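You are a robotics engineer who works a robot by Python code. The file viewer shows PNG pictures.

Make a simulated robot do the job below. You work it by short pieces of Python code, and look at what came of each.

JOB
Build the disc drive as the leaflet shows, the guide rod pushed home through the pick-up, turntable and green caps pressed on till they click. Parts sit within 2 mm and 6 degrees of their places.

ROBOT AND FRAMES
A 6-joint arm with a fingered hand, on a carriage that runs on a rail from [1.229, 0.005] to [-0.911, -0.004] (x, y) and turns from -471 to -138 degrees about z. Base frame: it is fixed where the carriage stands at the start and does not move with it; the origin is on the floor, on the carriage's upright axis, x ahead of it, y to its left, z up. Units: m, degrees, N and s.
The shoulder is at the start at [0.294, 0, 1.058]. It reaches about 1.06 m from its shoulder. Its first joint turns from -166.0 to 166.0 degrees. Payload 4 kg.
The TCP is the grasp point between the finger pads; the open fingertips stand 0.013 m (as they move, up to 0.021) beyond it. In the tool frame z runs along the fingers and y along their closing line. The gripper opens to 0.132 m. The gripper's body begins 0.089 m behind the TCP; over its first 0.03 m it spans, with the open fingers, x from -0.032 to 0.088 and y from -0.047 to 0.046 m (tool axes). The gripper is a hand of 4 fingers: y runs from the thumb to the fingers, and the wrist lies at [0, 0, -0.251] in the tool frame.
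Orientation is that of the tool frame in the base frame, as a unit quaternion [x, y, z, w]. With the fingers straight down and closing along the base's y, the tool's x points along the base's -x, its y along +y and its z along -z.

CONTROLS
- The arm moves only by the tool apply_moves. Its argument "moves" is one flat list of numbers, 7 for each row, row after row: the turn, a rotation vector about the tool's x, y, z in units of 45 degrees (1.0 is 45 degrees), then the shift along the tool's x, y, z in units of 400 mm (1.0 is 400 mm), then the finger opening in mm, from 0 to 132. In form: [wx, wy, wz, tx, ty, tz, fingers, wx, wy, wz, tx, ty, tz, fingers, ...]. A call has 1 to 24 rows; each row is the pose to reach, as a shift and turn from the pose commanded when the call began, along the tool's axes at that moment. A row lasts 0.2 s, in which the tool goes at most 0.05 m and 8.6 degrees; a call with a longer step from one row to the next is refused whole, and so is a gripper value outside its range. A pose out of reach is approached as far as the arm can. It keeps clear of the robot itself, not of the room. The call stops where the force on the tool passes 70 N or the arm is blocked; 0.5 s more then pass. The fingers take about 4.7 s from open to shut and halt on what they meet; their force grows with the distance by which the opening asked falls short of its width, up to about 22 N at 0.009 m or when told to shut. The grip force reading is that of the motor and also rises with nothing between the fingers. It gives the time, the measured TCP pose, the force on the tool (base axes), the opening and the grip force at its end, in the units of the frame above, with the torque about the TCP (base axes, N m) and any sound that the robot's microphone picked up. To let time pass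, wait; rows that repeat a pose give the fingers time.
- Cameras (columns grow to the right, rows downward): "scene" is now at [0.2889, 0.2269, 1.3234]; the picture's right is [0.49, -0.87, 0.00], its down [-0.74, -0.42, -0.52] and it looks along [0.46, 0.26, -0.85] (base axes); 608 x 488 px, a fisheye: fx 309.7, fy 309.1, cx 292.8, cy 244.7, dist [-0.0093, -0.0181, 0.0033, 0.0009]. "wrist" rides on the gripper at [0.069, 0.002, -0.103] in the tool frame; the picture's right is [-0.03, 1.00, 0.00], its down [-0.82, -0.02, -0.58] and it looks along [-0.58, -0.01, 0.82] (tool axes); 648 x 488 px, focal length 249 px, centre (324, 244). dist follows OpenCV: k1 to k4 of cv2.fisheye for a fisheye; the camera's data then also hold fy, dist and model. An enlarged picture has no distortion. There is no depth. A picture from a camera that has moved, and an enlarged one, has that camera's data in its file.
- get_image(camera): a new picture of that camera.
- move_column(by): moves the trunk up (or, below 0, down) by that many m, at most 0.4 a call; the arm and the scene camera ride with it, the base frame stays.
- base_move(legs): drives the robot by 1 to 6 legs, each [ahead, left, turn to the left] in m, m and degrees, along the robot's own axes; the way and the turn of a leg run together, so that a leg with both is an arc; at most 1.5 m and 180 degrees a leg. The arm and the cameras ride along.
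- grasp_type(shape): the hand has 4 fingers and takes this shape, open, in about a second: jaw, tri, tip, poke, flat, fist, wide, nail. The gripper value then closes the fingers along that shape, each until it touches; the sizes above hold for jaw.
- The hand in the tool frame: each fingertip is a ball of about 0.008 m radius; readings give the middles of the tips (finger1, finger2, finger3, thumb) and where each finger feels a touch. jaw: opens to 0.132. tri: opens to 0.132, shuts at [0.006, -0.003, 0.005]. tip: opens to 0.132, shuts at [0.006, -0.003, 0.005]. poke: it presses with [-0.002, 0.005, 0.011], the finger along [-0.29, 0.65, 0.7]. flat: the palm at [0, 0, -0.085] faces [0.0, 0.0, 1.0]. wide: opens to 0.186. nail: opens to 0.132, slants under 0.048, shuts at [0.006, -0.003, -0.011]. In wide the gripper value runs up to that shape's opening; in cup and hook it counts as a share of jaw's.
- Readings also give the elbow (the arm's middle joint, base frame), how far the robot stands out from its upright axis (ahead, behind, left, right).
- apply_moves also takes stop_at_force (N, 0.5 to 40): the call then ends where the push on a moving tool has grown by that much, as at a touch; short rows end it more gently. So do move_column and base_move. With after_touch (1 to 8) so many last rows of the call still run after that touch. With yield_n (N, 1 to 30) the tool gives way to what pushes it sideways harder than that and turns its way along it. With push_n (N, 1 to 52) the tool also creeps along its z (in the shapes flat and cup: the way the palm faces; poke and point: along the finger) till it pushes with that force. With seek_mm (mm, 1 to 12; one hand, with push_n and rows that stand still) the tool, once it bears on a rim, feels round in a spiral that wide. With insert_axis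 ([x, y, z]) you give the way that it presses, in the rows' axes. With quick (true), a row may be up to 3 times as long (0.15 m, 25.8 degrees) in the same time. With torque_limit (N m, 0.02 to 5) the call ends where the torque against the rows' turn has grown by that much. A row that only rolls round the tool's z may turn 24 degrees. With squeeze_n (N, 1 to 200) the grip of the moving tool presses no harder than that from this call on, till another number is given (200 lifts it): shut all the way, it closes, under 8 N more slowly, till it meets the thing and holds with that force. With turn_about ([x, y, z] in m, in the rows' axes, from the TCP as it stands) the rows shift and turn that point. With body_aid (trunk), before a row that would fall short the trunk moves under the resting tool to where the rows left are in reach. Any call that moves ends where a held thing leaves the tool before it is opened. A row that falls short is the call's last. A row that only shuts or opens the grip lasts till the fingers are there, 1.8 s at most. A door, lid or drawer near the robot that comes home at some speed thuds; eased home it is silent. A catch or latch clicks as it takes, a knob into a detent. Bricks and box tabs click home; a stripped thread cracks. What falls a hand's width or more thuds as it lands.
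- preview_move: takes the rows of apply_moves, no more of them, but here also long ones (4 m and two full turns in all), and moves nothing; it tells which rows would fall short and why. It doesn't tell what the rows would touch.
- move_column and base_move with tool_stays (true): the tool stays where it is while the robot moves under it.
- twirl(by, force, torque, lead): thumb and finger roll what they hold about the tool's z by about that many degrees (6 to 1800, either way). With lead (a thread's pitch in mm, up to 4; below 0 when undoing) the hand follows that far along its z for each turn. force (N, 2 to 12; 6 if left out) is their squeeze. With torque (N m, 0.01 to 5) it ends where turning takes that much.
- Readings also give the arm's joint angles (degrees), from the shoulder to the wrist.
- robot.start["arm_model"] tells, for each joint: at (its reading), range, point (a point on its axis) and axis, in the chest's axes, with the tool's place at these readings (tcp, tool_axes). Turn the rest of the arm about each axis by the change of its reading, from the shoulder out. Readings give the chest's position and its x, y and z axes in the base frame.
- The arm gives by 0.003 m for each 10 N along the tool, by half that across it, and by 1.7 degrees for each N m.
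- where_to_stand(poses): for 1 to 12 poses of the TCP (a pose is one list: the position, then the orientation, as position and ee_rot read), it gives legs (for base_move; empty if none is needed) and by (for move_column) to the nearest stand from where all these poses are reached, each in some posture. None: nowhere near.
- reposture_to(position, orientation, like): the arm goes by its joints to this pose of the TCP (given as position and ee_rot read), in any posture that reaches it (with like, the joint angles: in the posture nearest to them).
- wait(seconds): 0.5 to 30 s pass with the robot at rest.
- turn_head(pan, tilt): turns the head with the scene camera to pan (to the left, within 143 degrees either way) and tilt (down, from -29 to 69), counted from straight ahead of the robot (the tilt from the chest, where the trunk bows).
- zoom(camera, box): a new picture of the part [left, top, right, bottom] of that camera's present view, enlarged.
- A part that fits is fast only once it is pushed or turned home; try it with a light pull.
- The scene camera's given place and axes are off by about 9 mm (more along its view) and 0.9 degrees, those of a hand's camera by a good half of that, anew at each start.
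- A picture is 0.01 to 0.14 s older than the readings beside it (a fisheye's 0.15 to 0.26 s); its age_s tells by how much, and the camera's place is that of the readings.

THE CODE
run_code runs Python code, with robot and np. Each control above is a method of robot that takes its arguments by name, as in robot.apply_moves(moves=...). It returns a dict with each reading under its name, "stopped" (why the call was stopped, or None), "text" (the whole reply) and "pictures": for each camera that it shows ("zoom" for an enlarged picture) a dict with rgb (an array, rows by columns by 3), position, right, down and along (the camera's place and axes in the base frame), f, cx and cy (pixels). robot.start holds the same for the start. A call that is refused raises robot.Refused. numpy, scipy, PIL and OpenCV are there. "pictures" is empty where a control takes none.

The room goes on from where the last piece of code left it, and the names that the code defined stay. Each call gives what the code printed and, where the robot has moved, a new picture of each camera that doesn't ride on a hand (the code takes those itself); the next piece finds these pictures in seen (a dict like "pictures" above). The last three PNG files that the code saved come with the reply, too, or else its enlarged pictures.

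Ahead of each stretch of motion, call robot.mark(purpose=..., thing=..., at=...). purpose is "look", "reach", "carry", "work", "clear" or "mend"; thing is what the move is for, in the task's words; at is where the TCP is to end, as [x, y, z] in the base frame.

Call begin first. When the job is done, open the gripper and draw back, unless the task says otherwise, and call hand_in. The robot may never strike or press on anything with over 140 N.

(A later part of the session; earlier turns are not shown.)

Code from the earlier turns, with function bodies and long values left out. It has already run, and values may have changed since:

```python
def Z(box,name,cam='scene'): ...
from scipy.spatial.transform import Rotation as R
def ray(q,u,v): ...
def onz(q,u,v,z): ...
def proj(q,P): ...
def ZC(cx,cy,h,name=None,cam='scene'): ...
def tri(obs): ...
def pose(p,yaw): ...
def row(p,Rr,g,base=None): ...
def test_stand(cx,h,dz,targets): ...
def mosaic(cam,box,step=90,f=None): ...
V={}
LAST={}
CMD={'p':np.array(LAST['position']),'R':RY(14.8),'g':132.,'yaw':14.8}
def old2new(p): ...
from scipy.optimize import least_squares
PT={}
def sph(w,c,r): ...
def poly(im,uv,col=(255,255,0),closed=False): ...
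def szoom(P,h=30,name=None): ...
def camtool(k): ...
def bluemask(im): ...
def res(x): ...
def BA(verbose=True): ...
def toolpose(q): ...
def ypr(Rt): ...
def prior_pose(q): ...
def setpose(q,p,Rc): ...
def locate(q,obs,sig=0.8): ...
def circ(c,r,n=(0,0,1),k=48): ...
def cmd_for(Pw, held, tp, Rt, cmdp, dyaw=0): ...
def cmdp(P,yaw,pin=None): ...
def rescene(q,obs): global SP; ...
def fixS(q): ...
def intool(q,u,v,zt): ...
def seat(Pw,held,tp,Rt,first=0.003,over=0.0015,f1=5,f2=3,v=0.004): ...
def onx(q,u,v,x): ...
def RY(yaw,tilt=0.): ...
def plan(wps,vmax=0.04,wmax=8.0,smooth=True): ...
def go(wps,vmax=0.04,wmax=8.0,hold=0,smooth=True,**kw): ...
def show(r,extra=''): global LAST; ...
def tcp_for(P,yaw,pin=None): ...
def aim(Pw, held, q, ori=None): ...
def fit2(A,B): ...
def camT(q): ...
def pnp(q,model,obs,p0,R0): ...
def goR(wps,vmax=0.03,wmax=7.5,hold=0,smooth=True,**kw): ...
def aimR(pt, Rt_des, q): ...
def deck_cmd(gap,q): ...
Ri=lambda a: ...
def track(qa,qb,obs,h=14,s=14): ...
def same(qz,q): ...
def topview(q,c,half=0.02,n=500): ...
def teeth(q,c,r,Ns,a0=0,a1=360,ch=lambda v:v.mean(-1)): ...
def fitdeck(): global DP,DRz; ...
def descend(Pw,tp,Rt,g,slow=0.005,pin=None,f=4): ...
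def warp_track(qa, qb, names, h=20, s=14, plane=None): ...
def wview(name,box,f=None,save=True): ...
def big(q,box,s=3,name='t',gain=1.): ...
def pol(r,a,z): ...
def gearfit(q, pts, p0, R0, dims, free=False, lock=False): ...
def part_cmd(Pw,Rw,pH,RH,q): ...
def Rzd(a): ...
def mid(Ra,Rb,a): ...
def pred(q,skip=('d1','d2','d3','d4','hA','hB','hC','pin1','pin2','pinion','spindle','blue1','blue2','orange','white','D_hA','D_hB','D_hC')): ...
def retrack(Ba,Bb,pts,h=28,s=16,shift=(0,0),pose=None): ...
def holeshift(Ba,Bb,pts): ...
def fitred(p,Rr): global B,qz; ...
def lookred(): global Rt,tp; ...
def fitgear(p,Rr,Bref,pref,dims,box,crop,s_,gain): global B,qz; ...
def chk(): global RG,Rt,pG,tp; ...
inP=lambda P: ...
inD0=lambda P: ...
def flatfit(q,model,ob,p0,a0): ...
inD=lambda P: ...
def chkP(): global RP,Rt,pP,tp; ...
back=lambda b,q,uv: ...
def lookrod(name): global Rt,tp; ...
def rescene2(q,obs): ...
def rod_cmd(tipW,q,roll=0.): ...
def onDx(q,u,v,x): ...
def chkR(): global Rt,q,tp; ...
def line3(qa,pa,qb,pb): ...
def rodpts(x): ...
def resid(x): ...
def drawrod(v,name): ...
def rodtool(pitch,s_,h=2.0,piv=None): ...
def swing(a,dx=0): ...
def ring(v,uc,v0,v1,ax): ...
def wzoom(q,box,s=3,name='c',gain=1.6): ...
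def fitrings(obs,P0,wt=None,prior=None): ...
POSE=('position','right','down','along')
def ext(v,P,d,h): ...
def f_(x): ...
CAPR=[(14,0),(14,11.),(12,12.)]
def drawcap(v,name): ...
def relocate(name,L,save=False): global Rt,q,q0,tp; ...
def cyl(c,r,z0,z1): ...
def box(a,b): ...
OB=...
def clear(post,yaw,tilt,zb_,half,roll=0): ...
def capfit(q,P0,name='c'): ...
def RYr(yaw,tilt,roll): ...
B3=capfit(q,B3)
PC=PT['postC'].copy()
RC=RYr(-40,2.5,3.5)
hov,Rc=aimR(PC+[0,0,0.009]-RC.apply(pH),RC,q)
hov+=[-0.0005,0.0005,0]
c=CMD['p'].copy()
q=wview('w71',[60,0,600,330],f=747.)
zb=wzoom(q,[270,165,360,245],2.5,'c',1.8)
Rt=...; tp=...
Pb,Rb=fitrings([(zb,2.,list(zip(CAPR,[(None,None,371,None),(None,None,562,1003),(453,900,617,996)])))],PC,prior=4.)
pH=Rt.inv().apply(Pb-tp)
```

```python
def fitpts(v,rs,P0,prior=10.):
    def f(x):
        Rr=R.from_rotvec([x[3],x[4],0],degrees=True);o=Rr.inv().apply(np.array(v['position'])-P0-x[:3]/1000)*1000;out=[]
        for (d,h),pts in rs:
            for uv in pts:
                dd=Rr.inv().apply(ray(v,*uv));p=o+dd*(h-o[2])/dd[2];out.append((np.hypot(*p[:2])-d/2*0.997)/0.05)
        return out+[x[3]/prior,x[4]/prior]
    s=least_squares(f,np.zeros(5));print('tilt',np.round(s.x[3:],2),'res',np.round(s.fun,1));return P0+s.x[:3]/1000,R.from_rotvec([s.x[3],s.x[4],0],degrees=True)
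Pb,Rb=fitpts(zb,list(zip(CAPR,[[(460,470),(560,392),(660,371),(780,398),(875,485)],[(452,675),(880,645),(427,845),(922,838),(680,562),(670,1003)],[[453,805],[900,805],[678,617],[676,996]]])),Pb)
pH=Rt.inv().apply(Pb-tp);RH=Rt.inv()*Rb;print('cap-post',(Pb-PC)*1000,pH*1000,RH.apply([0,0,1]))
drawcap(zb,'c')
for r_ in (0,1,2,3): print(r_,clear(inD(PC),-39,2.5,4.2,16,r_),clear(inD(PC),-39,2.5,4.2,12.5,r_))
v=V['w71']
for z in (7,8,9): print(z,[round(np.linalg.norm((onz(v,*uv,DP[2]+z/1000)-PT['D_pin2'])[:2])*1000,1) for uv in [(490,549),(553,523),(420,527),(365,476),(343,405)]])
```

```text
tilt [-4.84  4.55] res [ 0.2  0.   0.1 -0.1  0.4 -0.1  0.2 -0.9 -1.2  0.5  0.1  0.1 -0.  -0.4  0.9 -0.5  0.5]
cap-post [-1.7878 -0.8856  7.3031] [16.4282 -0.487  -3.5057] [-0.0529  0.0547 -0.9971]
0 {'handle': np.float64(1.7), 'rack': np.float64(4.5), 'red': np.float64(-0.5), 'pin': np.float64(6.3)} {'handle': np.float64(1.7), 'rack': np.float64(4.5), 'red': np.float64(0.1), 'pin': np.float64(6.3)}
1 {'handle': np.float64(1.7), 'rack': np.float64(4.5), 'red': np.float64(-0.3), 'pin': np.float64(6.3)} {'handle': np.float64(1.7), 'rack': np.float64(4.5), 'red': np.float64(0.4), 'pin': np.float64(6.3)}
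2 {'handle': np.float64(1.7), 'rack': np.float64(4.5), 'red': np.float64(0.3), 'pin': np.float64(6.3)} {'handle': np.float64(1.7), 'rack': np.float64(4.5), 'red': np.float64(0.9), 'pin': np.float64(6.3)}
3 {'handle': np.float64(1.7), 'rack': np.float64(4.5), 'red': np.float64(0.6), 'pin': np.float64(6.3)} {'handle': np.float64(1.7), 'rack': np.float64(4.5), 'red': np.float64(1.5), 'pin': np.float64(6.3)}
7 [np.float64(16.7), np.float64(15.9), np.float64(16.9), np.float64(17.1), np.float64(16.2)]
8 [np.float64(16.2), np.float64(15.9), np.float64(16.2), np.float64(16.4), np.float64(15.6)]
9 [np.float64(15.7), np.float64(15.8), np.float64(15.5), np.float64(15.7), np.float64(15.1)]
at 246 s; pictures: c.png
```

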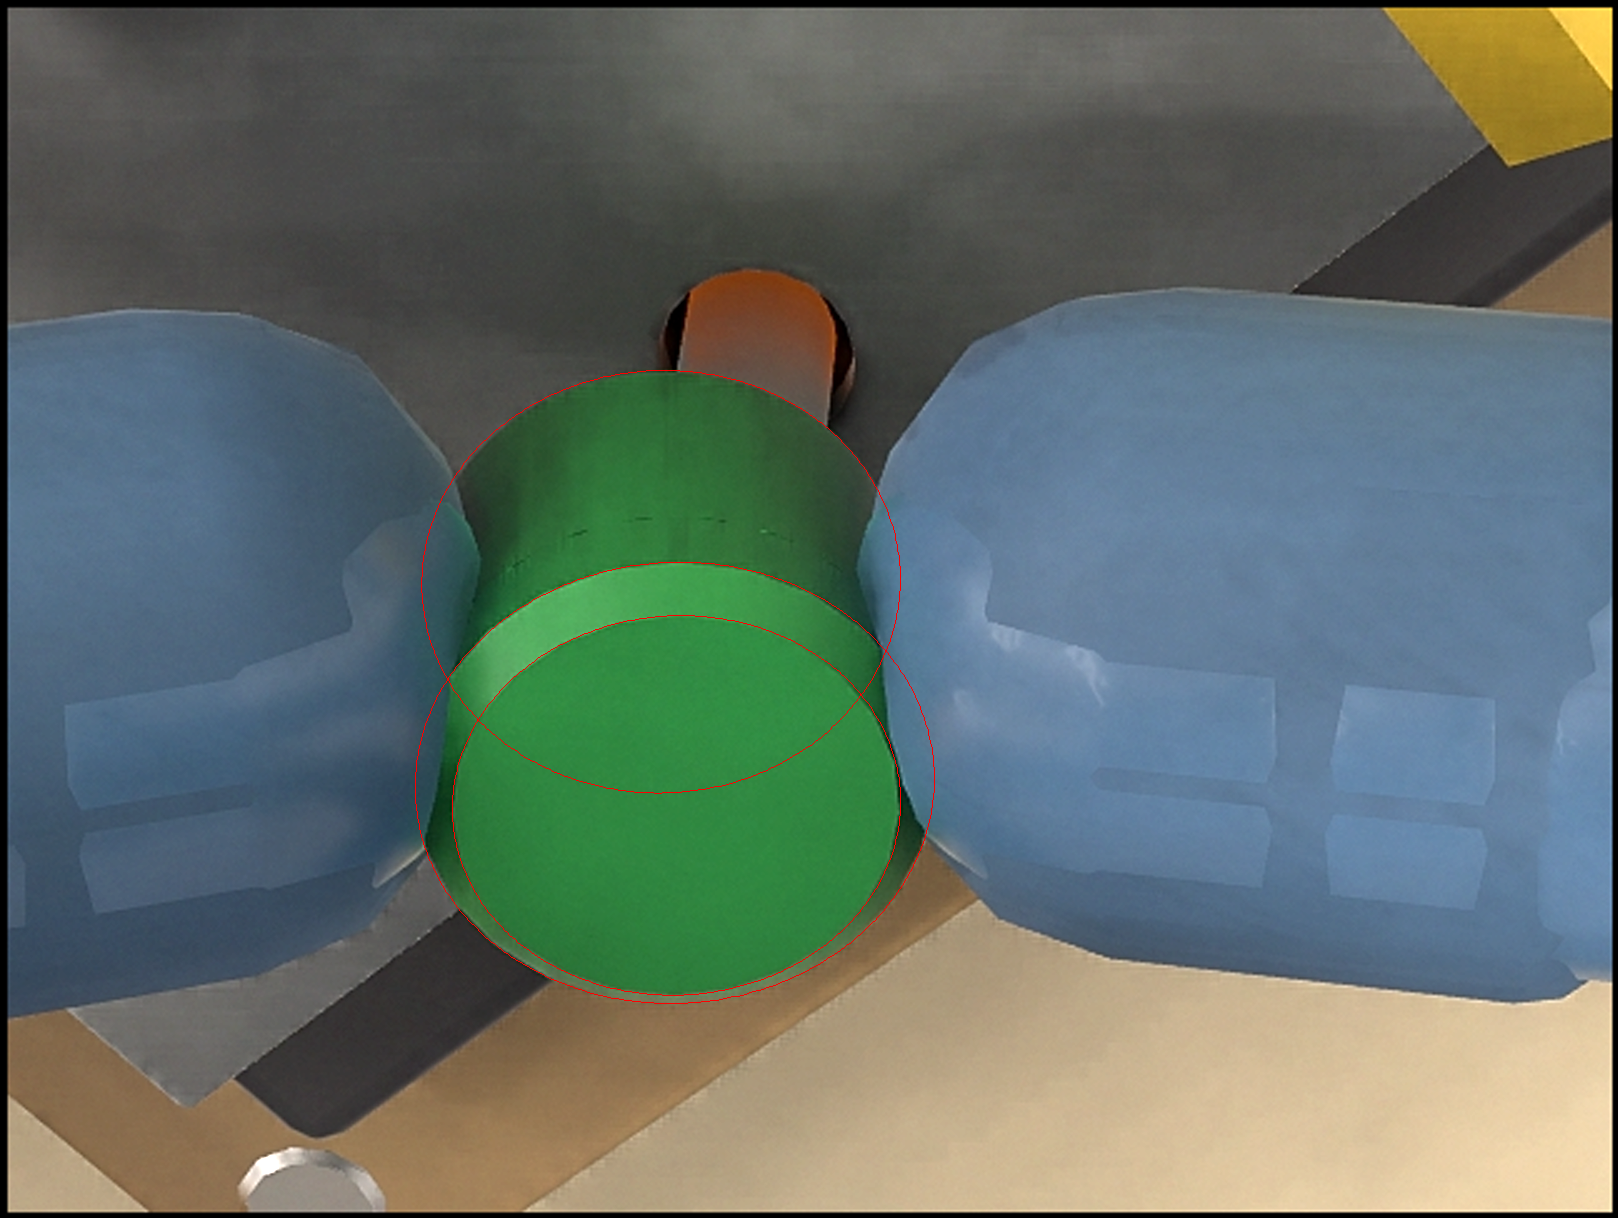

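```python
RC=RYr(-40.7,2.5,1.0)
pc,Rc=aimR(PC+[-0.0005,-0.0002,0.0016]-RC.apply(pH),RC,q);print((pc-CMD['p'])*1000)
goR([(pc+[0,0,0.003],Rc,0),(pc,Rc,0)],vmax=0.003,wmax=2,hold=2,stop_at_force=2.5)
for n,uv in {'P_ga':(557,123),'P_gb':(714,312),'P_gc':(611,422),'P_gd':(457,264)}.items(): PT[n]=onz(q,*uv,PT[n][2])
LC=['s3','s4','D_pin1','D_pinion','k17','k18','P_ga','P_gb','P_gc','P_gd']
relocate('w72',LC,True);print('cap-post',(tp+Rt.apply(pH)-PC)*1000)
zb=wzoom(q,[270,165,360,245],2.5,'c',1.8);Pb=tp+Rt.apply(pH);Rb=Rt*RH;drawcap(zb,'c')
```

```text
[ 1.2429  0.6393 -5.7367]
t 246.8 p [0.6101 0.4051 0.8531] cmd [0.613  0.4063 0.8531] F [0.8, -0.5, 0.3] T [-0.01, -0.01, -0.01] open 0.0051 gf 2.8 
    | mean force: [-0.08, -0.33, -0.03] | touch: [[0.0159, 0.0059, -0.0107], -, -, [0.0169, -0.0073, -0.0113]]
e [ 0.45 -0.55 -0.66] [-0.13 -0.13 -0.  ] {'s3': [-0.3, -0.1], 's4': [0.1, 0.2], 'D_pin1': [0.0, 0.1], 'D_pinion': [-0.0, 0.1], 'k17': [0.0, -0.1], 'k18': [-0.0, 0.3], 'P_ga': [-0.1, 0.2], 'P_gb': [-0.2, -0.1], 'P_gc': [0.3, 0.2], 'P_gd': [0.1, -0.6]}
tool [609.58 404.93 852.41] [-40.59  -1.11  -2.33] minus cmd [-3.39 -1.41 -0.7 ] minus reading [-0.52 -0.17 -0.69]
cap-post [-0.164  -0.4067  2.8745]
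at 247 s; pictures: scene, w72.png, c.png
```

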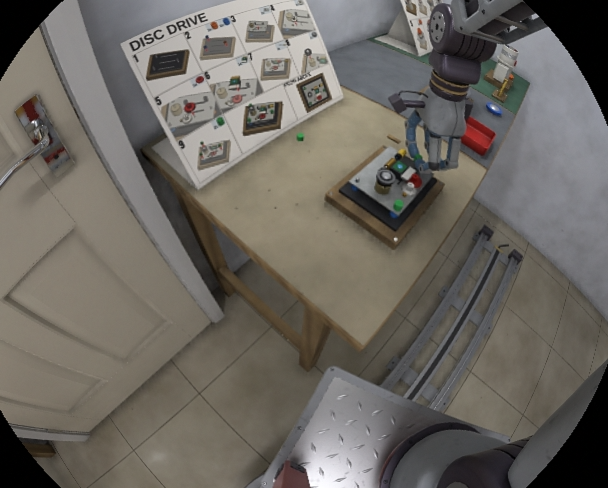

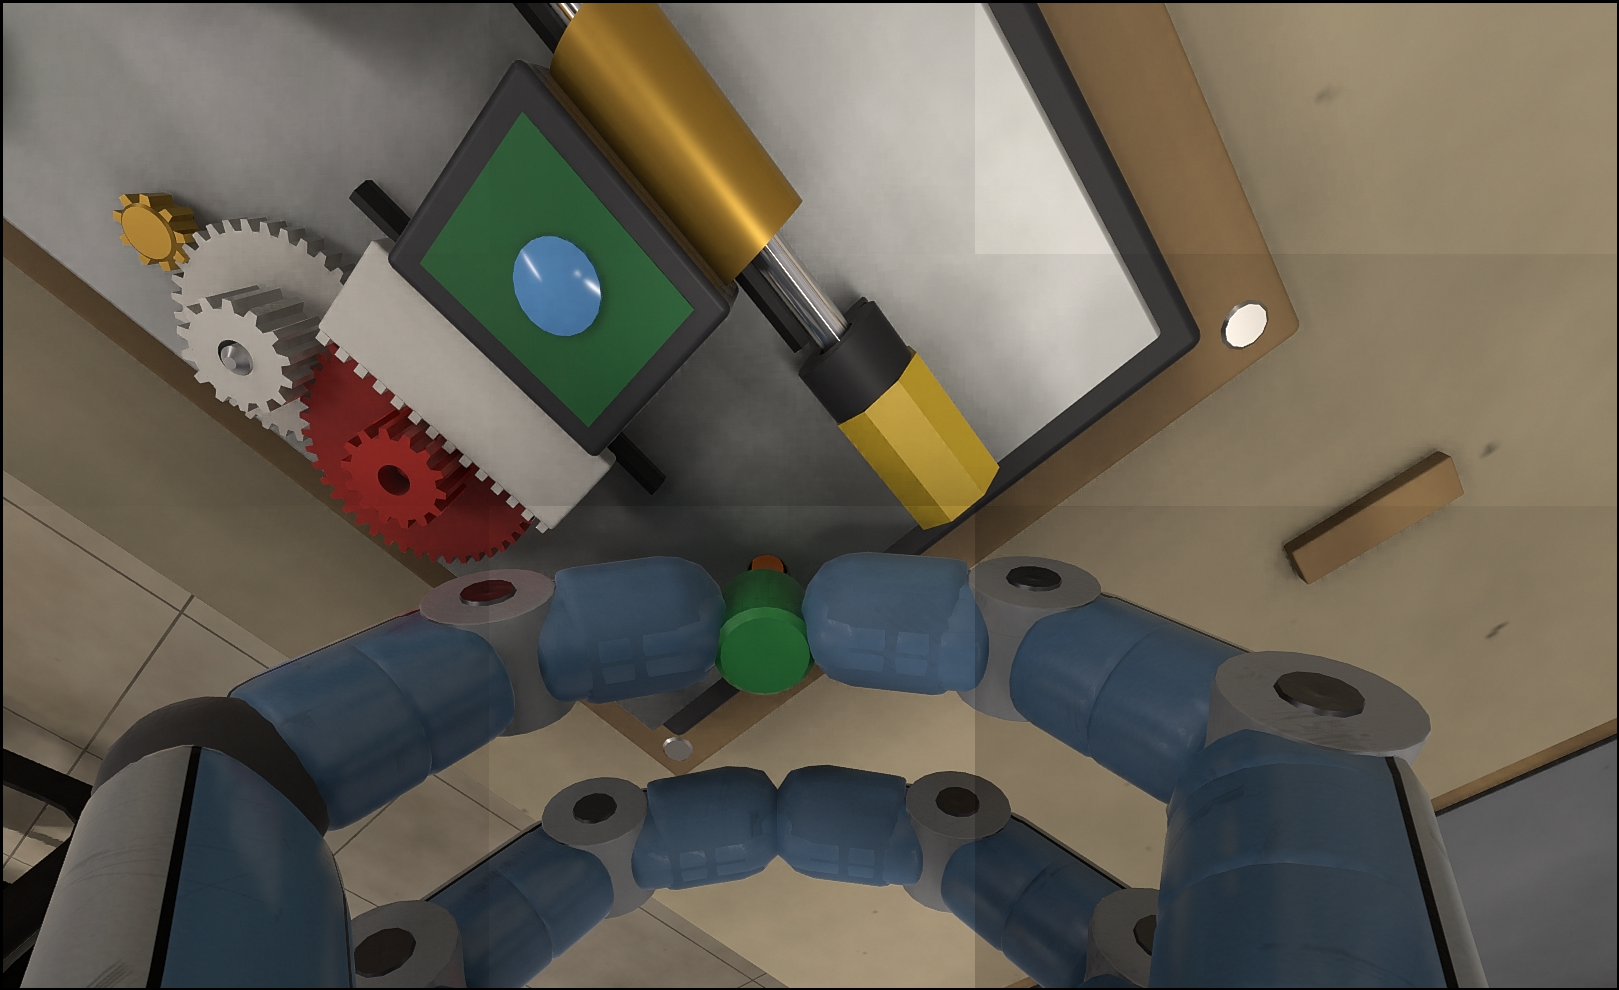

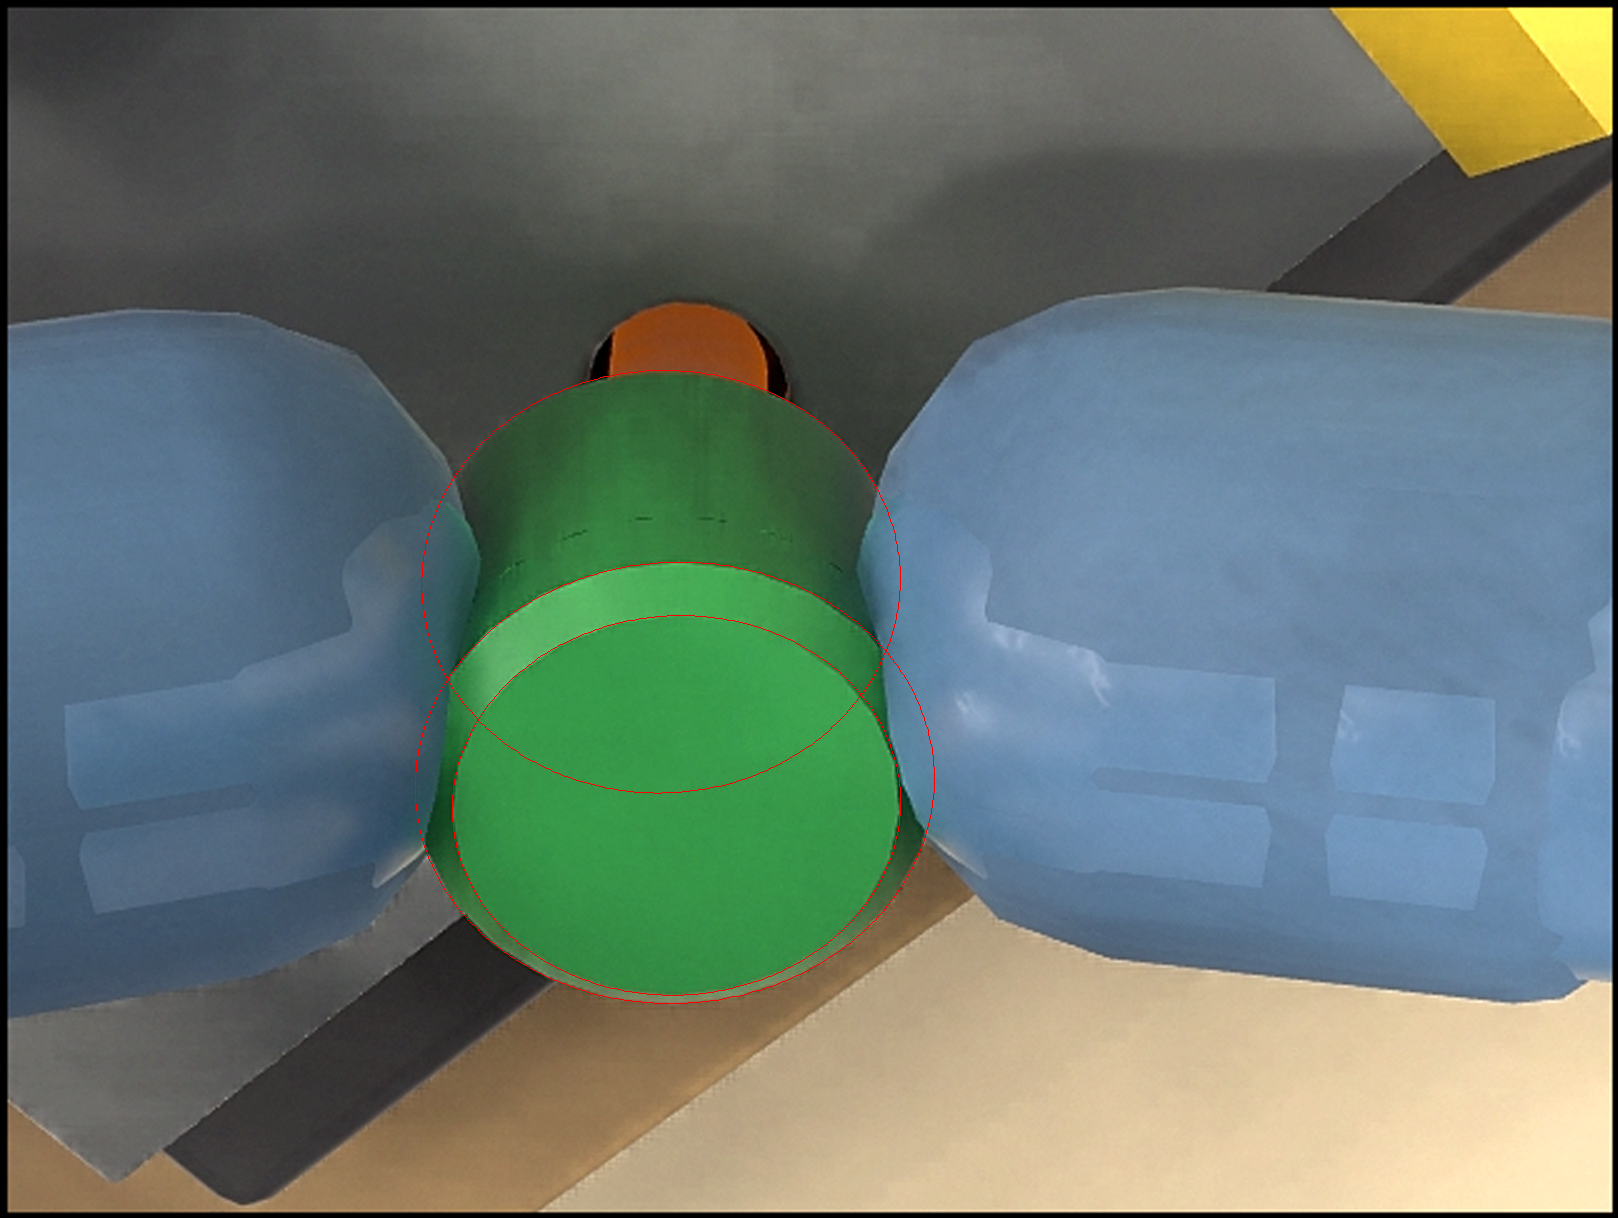

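```python
goR([(CMD['p']+[0.0001,0.0001,-0.0067],CMD['R'],0)],vmax=0.0014,hold=2,stop_at_force=2)
relocate('w73',LC,True);print('cap-post',(tp+Rt.apply(pH)-PC)*1000)
zb=wzoom(q,[270,165,360,245],2.5,'c',1.8);Pb=tp+Rt.apply(pH);Rb=Rt*RH;drawcap(zb,'c')
```

```text
t 248.6 p [0.6109 0.4059 0.8457] cmd [0.6131 0.4064 0.8464] F [0.0, -0.2, 0.0] T [-0.01, -0.02, -0.01] open 0.0051 gf 2.8 STOP stopped in row 7: the force on the tool changed by as much as was asked; the commanded pose now lies on the row's line, as far along as the tool got
    | mean force: [-0.22, -0.68, 1.76] | touch: [[0.0163, 0.0057, -0.0115], -, -, [0.0171, -0.0071, -0.011]] | stopped in row 7: the force on the tool changed by as much as was asked; the commanded pose now lies on the row's line, as far along as the tool got
e [-0.94 -0.12  0.52] [-0.04  0.04 -0.05] {'s3': [-0.2, -0.1], 'D_pin1': [-0.1, 0.0], 'D_pinion': [0.2, -0.3], 'k17': [-0.1, 0.0], 'k18': [0.1, 0.1], 'P_ga': [0.2, 0.1], 'P_gb': [0.2, -0.3], 'P_gc': [0.1, 0.4], 'P_gd': [-0.5, 0.1]}
tool [610.14 405.53 846.33] [-40.6   -1.07  -2.27] minus cmd [-2.93 -0.91 -0.07] minus reading [-0.76 -0.37  0.63]
cap-post [ 0.4014  0.1929 -3.178 ]
at 249 s; pictures: scene, w73.png, c.png
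```

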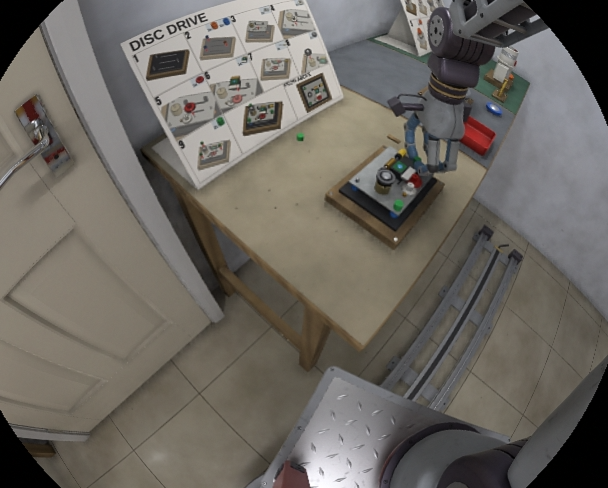

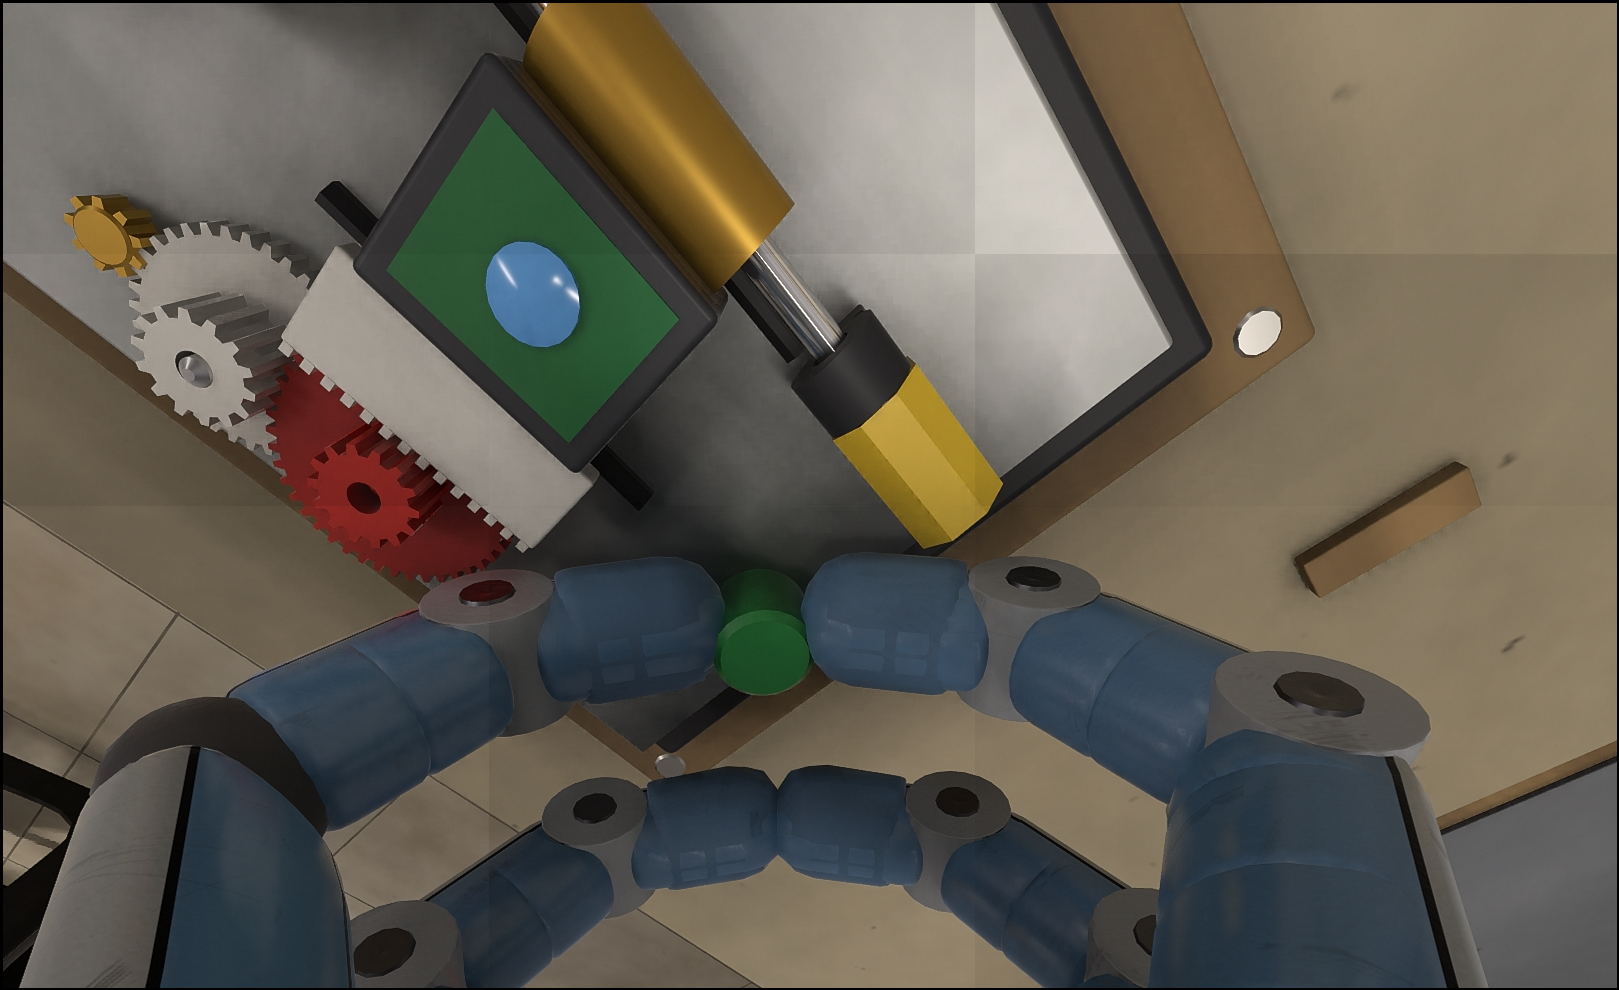

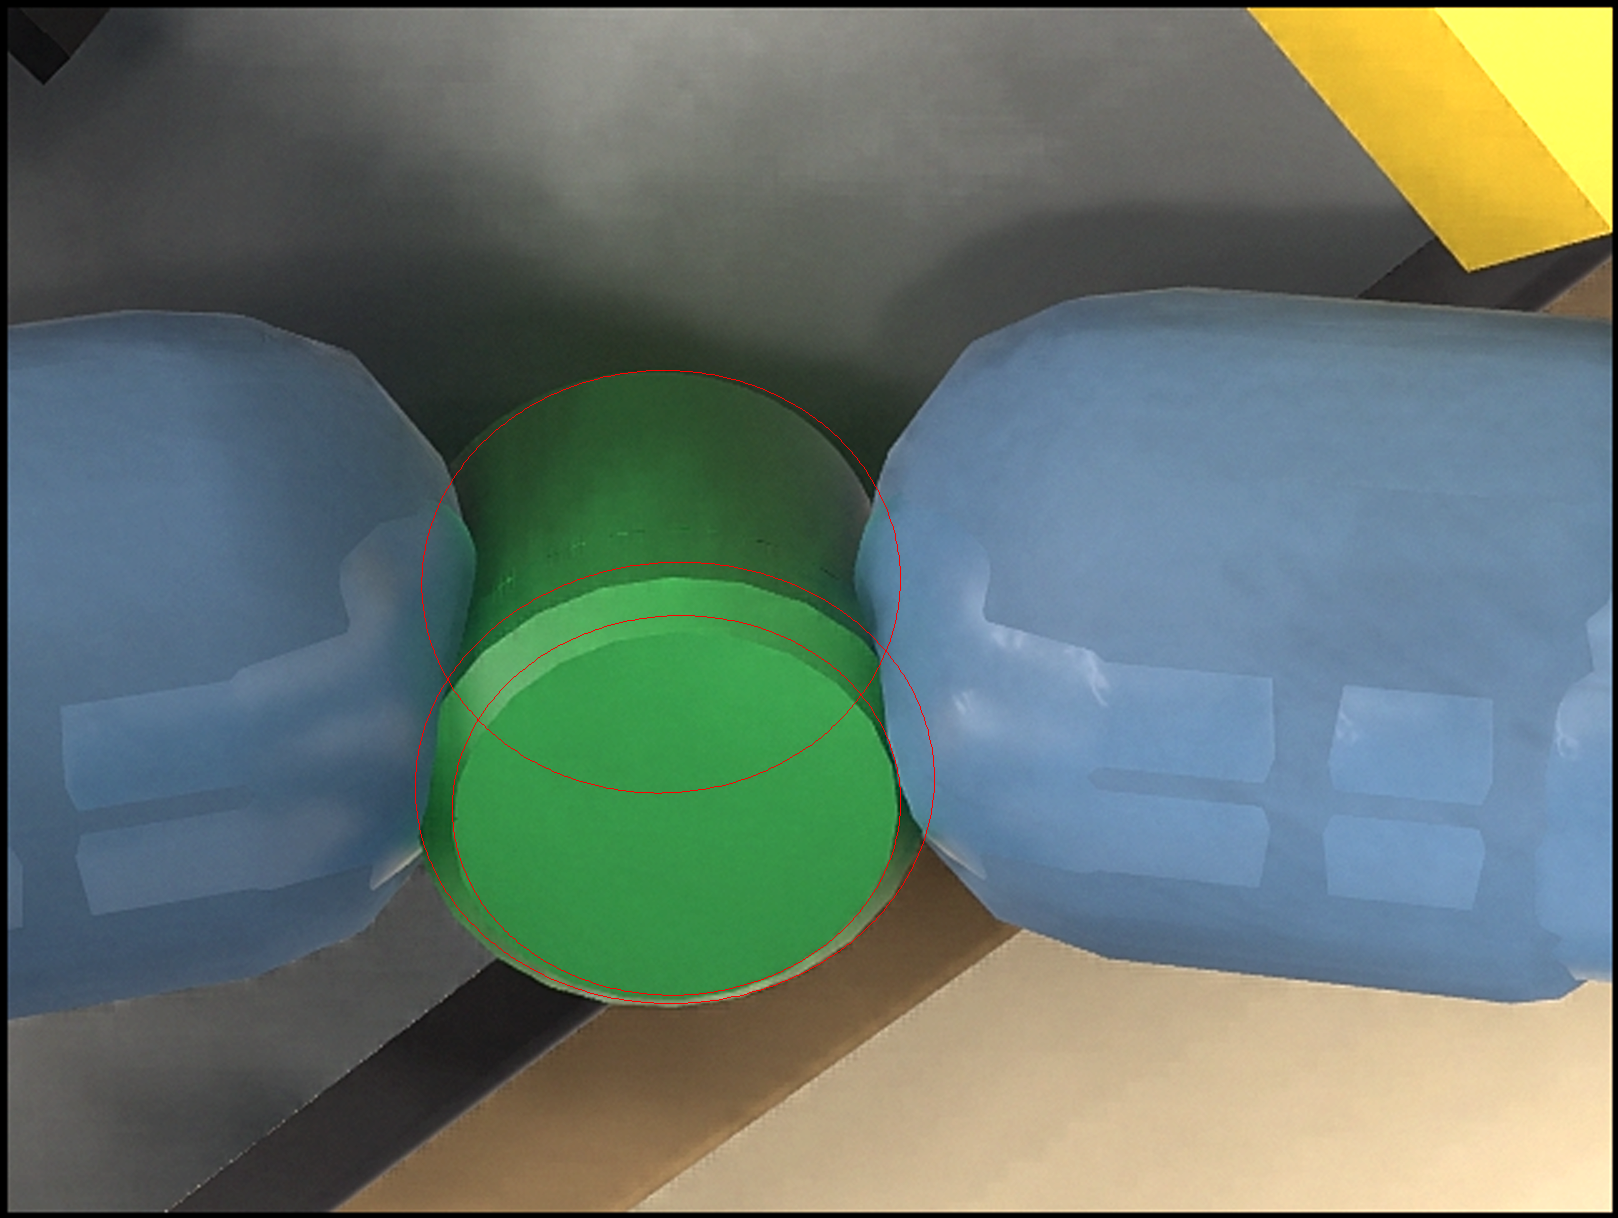

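```python
Pb,Rb=fitpts(zb,list(zip(CAPR,[[(447,470),(655,372),(872,500)],[(438,705),(880,660),(419,835),(922,840),(676,577),(668,1007)],[[450,812],[898,812],[682,632],[672,1001]]])),Pb);print((Pb-PC)*1000)
toT=lambda P:Rt.inv().apply(P-tp)*1000
for n in ('red','handle','rack'):
    L=toT(DP+DRz.apply(OB[n]/1000));i=np.argsort(L[:,0])[:6];print(n,np.round(L[i],1).tolist())
zz=wzoom(q,[170,150,260,230],2,'b',2.2)
for uv in [(487,592),(420,604),(553,586),(490,570)]:
    d=Rt.inv().apply(ray(q,*uv));o=toT(q['position']);print(np.round(o+d*(26.7-o[0])/d[0],1))
```

```text
tilt [-2.36  5.75] res [ 0.6 -0.4 -0.   0.6 -0.5 -1.5  0.3  0.3 -0.1  0.6  0.2 -0.3  0.2 -0.2  0.6]
[-0.0098  0.0976 -2.8977]
red [[23.8, -44.7, -7.5], [23.8, -43.0, -7.5], [23.9, -44.6, -5.5], [23.9, -46.3, -7.5], [23.9, -43.0, -5.5], [24.0, -44.6, -3.5]]
handle [[28.8, 20.0, -9.9], [28.8, 20.1, -11.0], [28.9, 20.1, -8.7], [28.9, 20.3, -12.1], [29.1, 20.4, -7.7], [29.2, 20.6, -13.2]]
rack [[30.1, -30.8, -14.0], [30.1, -30.8, -13.2], [30.2, -30.8, -12.3], [30.2, -30.8, -11.5], [30.2, -30.8, -10.7], [30.3, -30.8, -9.9]]
[ 26.7 -33.8 -17.3]
[ 26.7 -40.9 -20.3]
[ 26.7 -26.  -15.8]
[ 26.7 -35.6 -10.5]
at 249 s; pictures: b.png
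```

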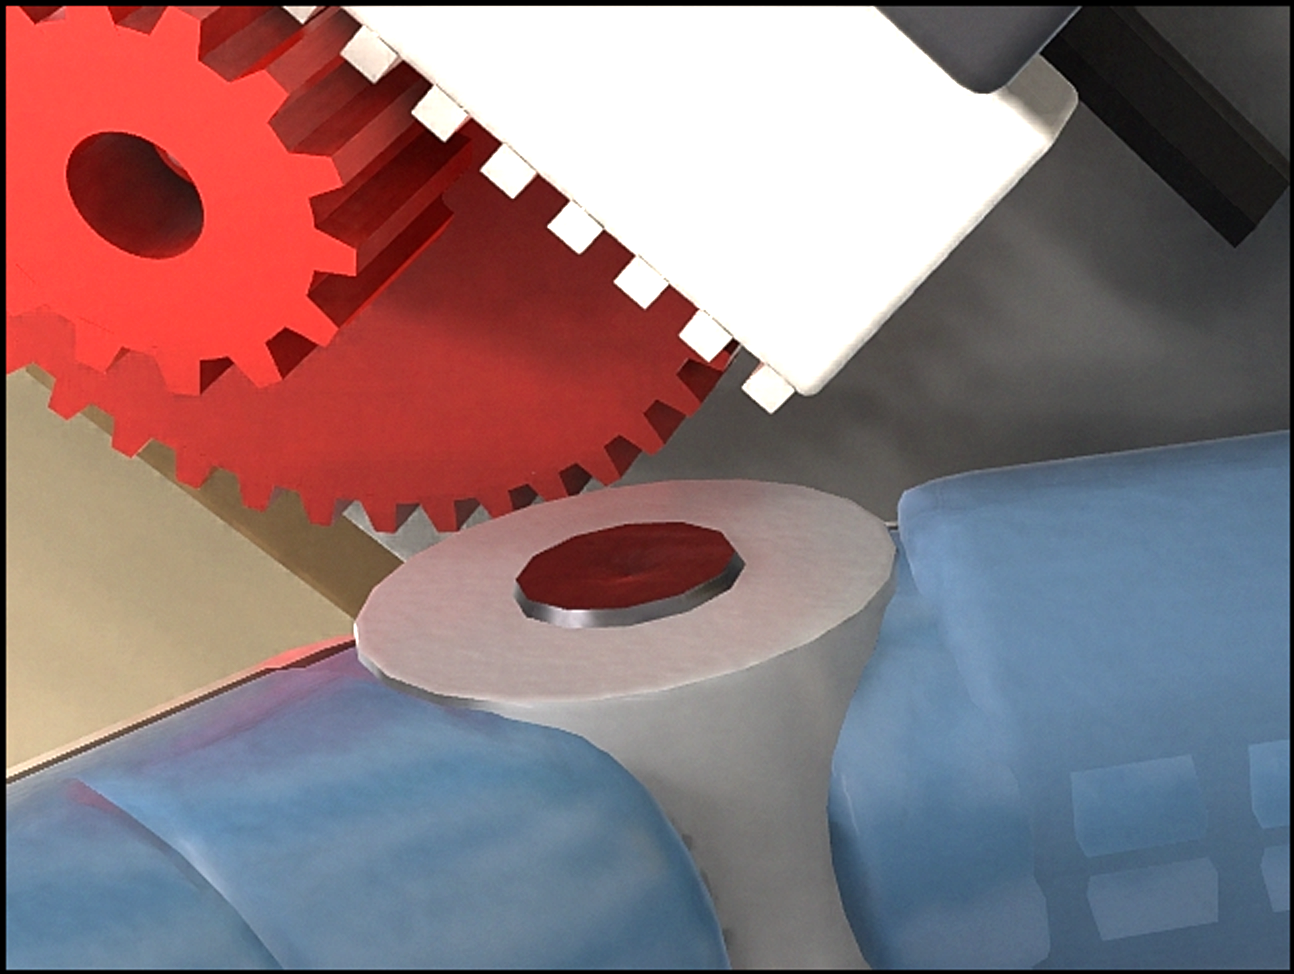

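```python
goR([(CMD['p']+[-0.0005,-0.0003,-0.0009],CMD['R'],0)],vmax=0.0007,hold=2,stop_at_force=3)
relocate('w74',LC);print('cap-post',(tp+Rt.apply(pH)-PC)*1000)
zb=wzoom(q,[270,165,360,245],2.5,'c',1.8);Pb=np.r_[PC[:2],(tp+Rt.apply(pH))[2]+0.0002];Rb=R.identity();drawcap(zb,'c')
```

```text
t 249.6 p [0.6109 0.4059 0.8457] cmd [0.6126 0.4061 0.8455] F [0.1, -1.6, -1.2] T [0.01, 0.0, 0.01] open 0.0051 gf 3.0 
    | mean force: [-0.6, -0.64, 0.19] | touch: [[0.0163, 0.0069, -0.011], -, -, [0.0169, -0.0063, -0.0115]]
e [-0.94 -0.19  0.48] [-0.02  0.06 -0.05] {'s3': [-0.2, 0.1], 's4': [0.3, 0.0], 'D_pin1': [0.0, -0.1], 'D_pinion': [-0.0, -0.3], 'k17': [-0.0, -0.1], 'k18': [0.1, -0.1], 'P_ga': [0.4, 0.1], 'P_gb': [0.3, 0.2], 'P_gc': [-0.1, -0.1], 'P_gd': [-0.7, 0.0]}
tool [610.16 405.58 846.4 ] [-40.61  -1.05  -2.25] minus cmd [-2.42 -0.57  0.89] minus reading [-0.74 -0.32  0.7 ]
cap-post [ 0.4203  0.2379 -3.1033]
at 250 s; pictures: scene, c.png
```

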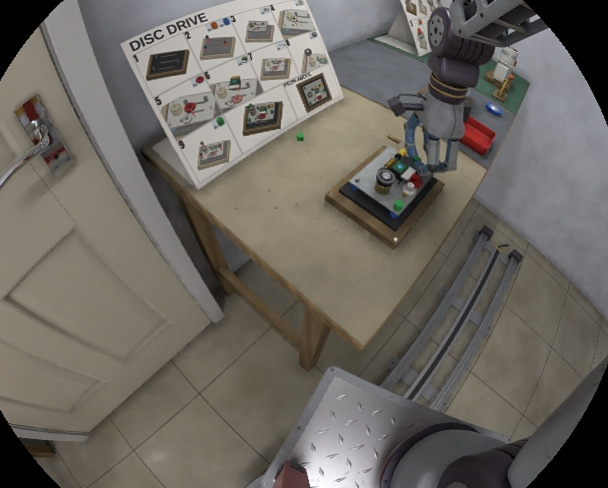

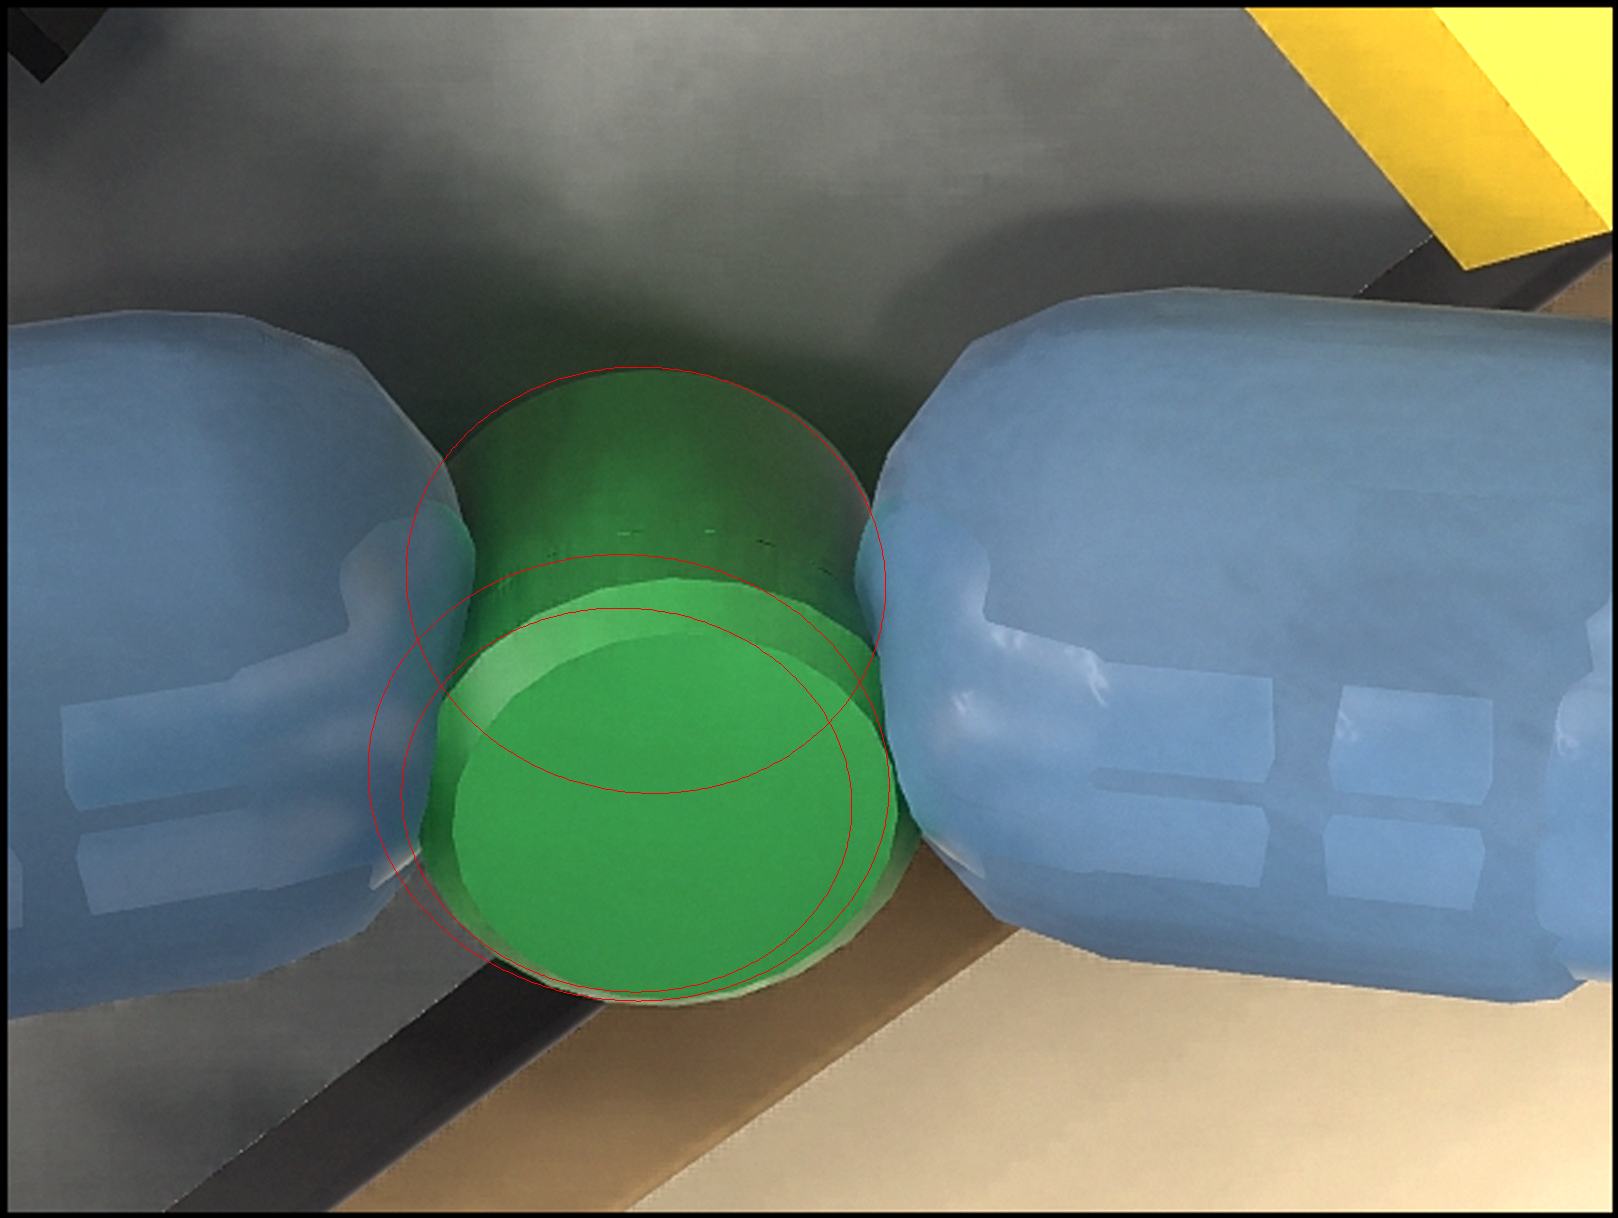

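```python
goR([(CMD['p']+[-0.0006,-0.0004,-0.0012],CMD['R'],0)],vmax=0.001,hold=2,stop_at_force=3)
relocate('w75',LC);cp=(tp+Rt.apply(pH)-PC)*1000;print('cap-post',cp)
zb=wzoom(q,[270,165,360,245],2.5,'c',1.8);Pb=np.r_[PC[:2],(tp+Rt.apply(pH))[2]+0.0002];Rb=R.identity();drawcap(zb,'c')
for n in ('red','handle','rack'):
    L=toT(DP+DRz.apply(OB[n]/1000));i=np.argsort(L[:,0])[:2];print(n,np.round(L[i],1).tolist())
```

```text
t 250.6 p [0.6092 0.4049 0.8435] cmd [0.612  0.4057 0.8443] F [-0.2, 0.3, -0.1] T [-0.02, -0.02, -0.03] open 0.0051 gf 2.9 
    | mean force: [0.07, 0.35, 0.02] | touch: [[0.0164, 0.0063, -0.0114], -, -, [0.017, -0.0066, -0.0118]]
e [-0.5  -0.9   0.02] [-0.04 -0.   -0.13] {'s3': [-0.0, 0.1], 's4': [-0.1, 0.2], 'D_pin1': [0.2, 0.0], 'D_pinion': [-0.5, -0.4], 'k17': [-0.1, 0.2], 'k18': [0.3, -0.3], 'P_ga': [-0.0, 0.3], 'P_gb': [-0.2, 0.0], 'P_gc': [-0.2, -0.3], 'P_gd': [0.6, 0.1]}
tool [609.26 404.86 845.08] [-40.62  -1.06  -2.25] minus cmd [-2.72 -0.89  0.77] minus reading [ 0.06 -0.04  1.58]
cap-post [-0.4813 -0.4807 -4.4311]
red [[23.5, -43.6, -8.8], [23.5, -42.0, -8.8]]
handle [[28.5, 21.1, -11.1], [28.5, 21.1, -12.3]]
rack [[29.8, -29.8, -15.3], [29.9, -29.8, -14.4]]
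at 251 s; pictures: scene, c.png
```

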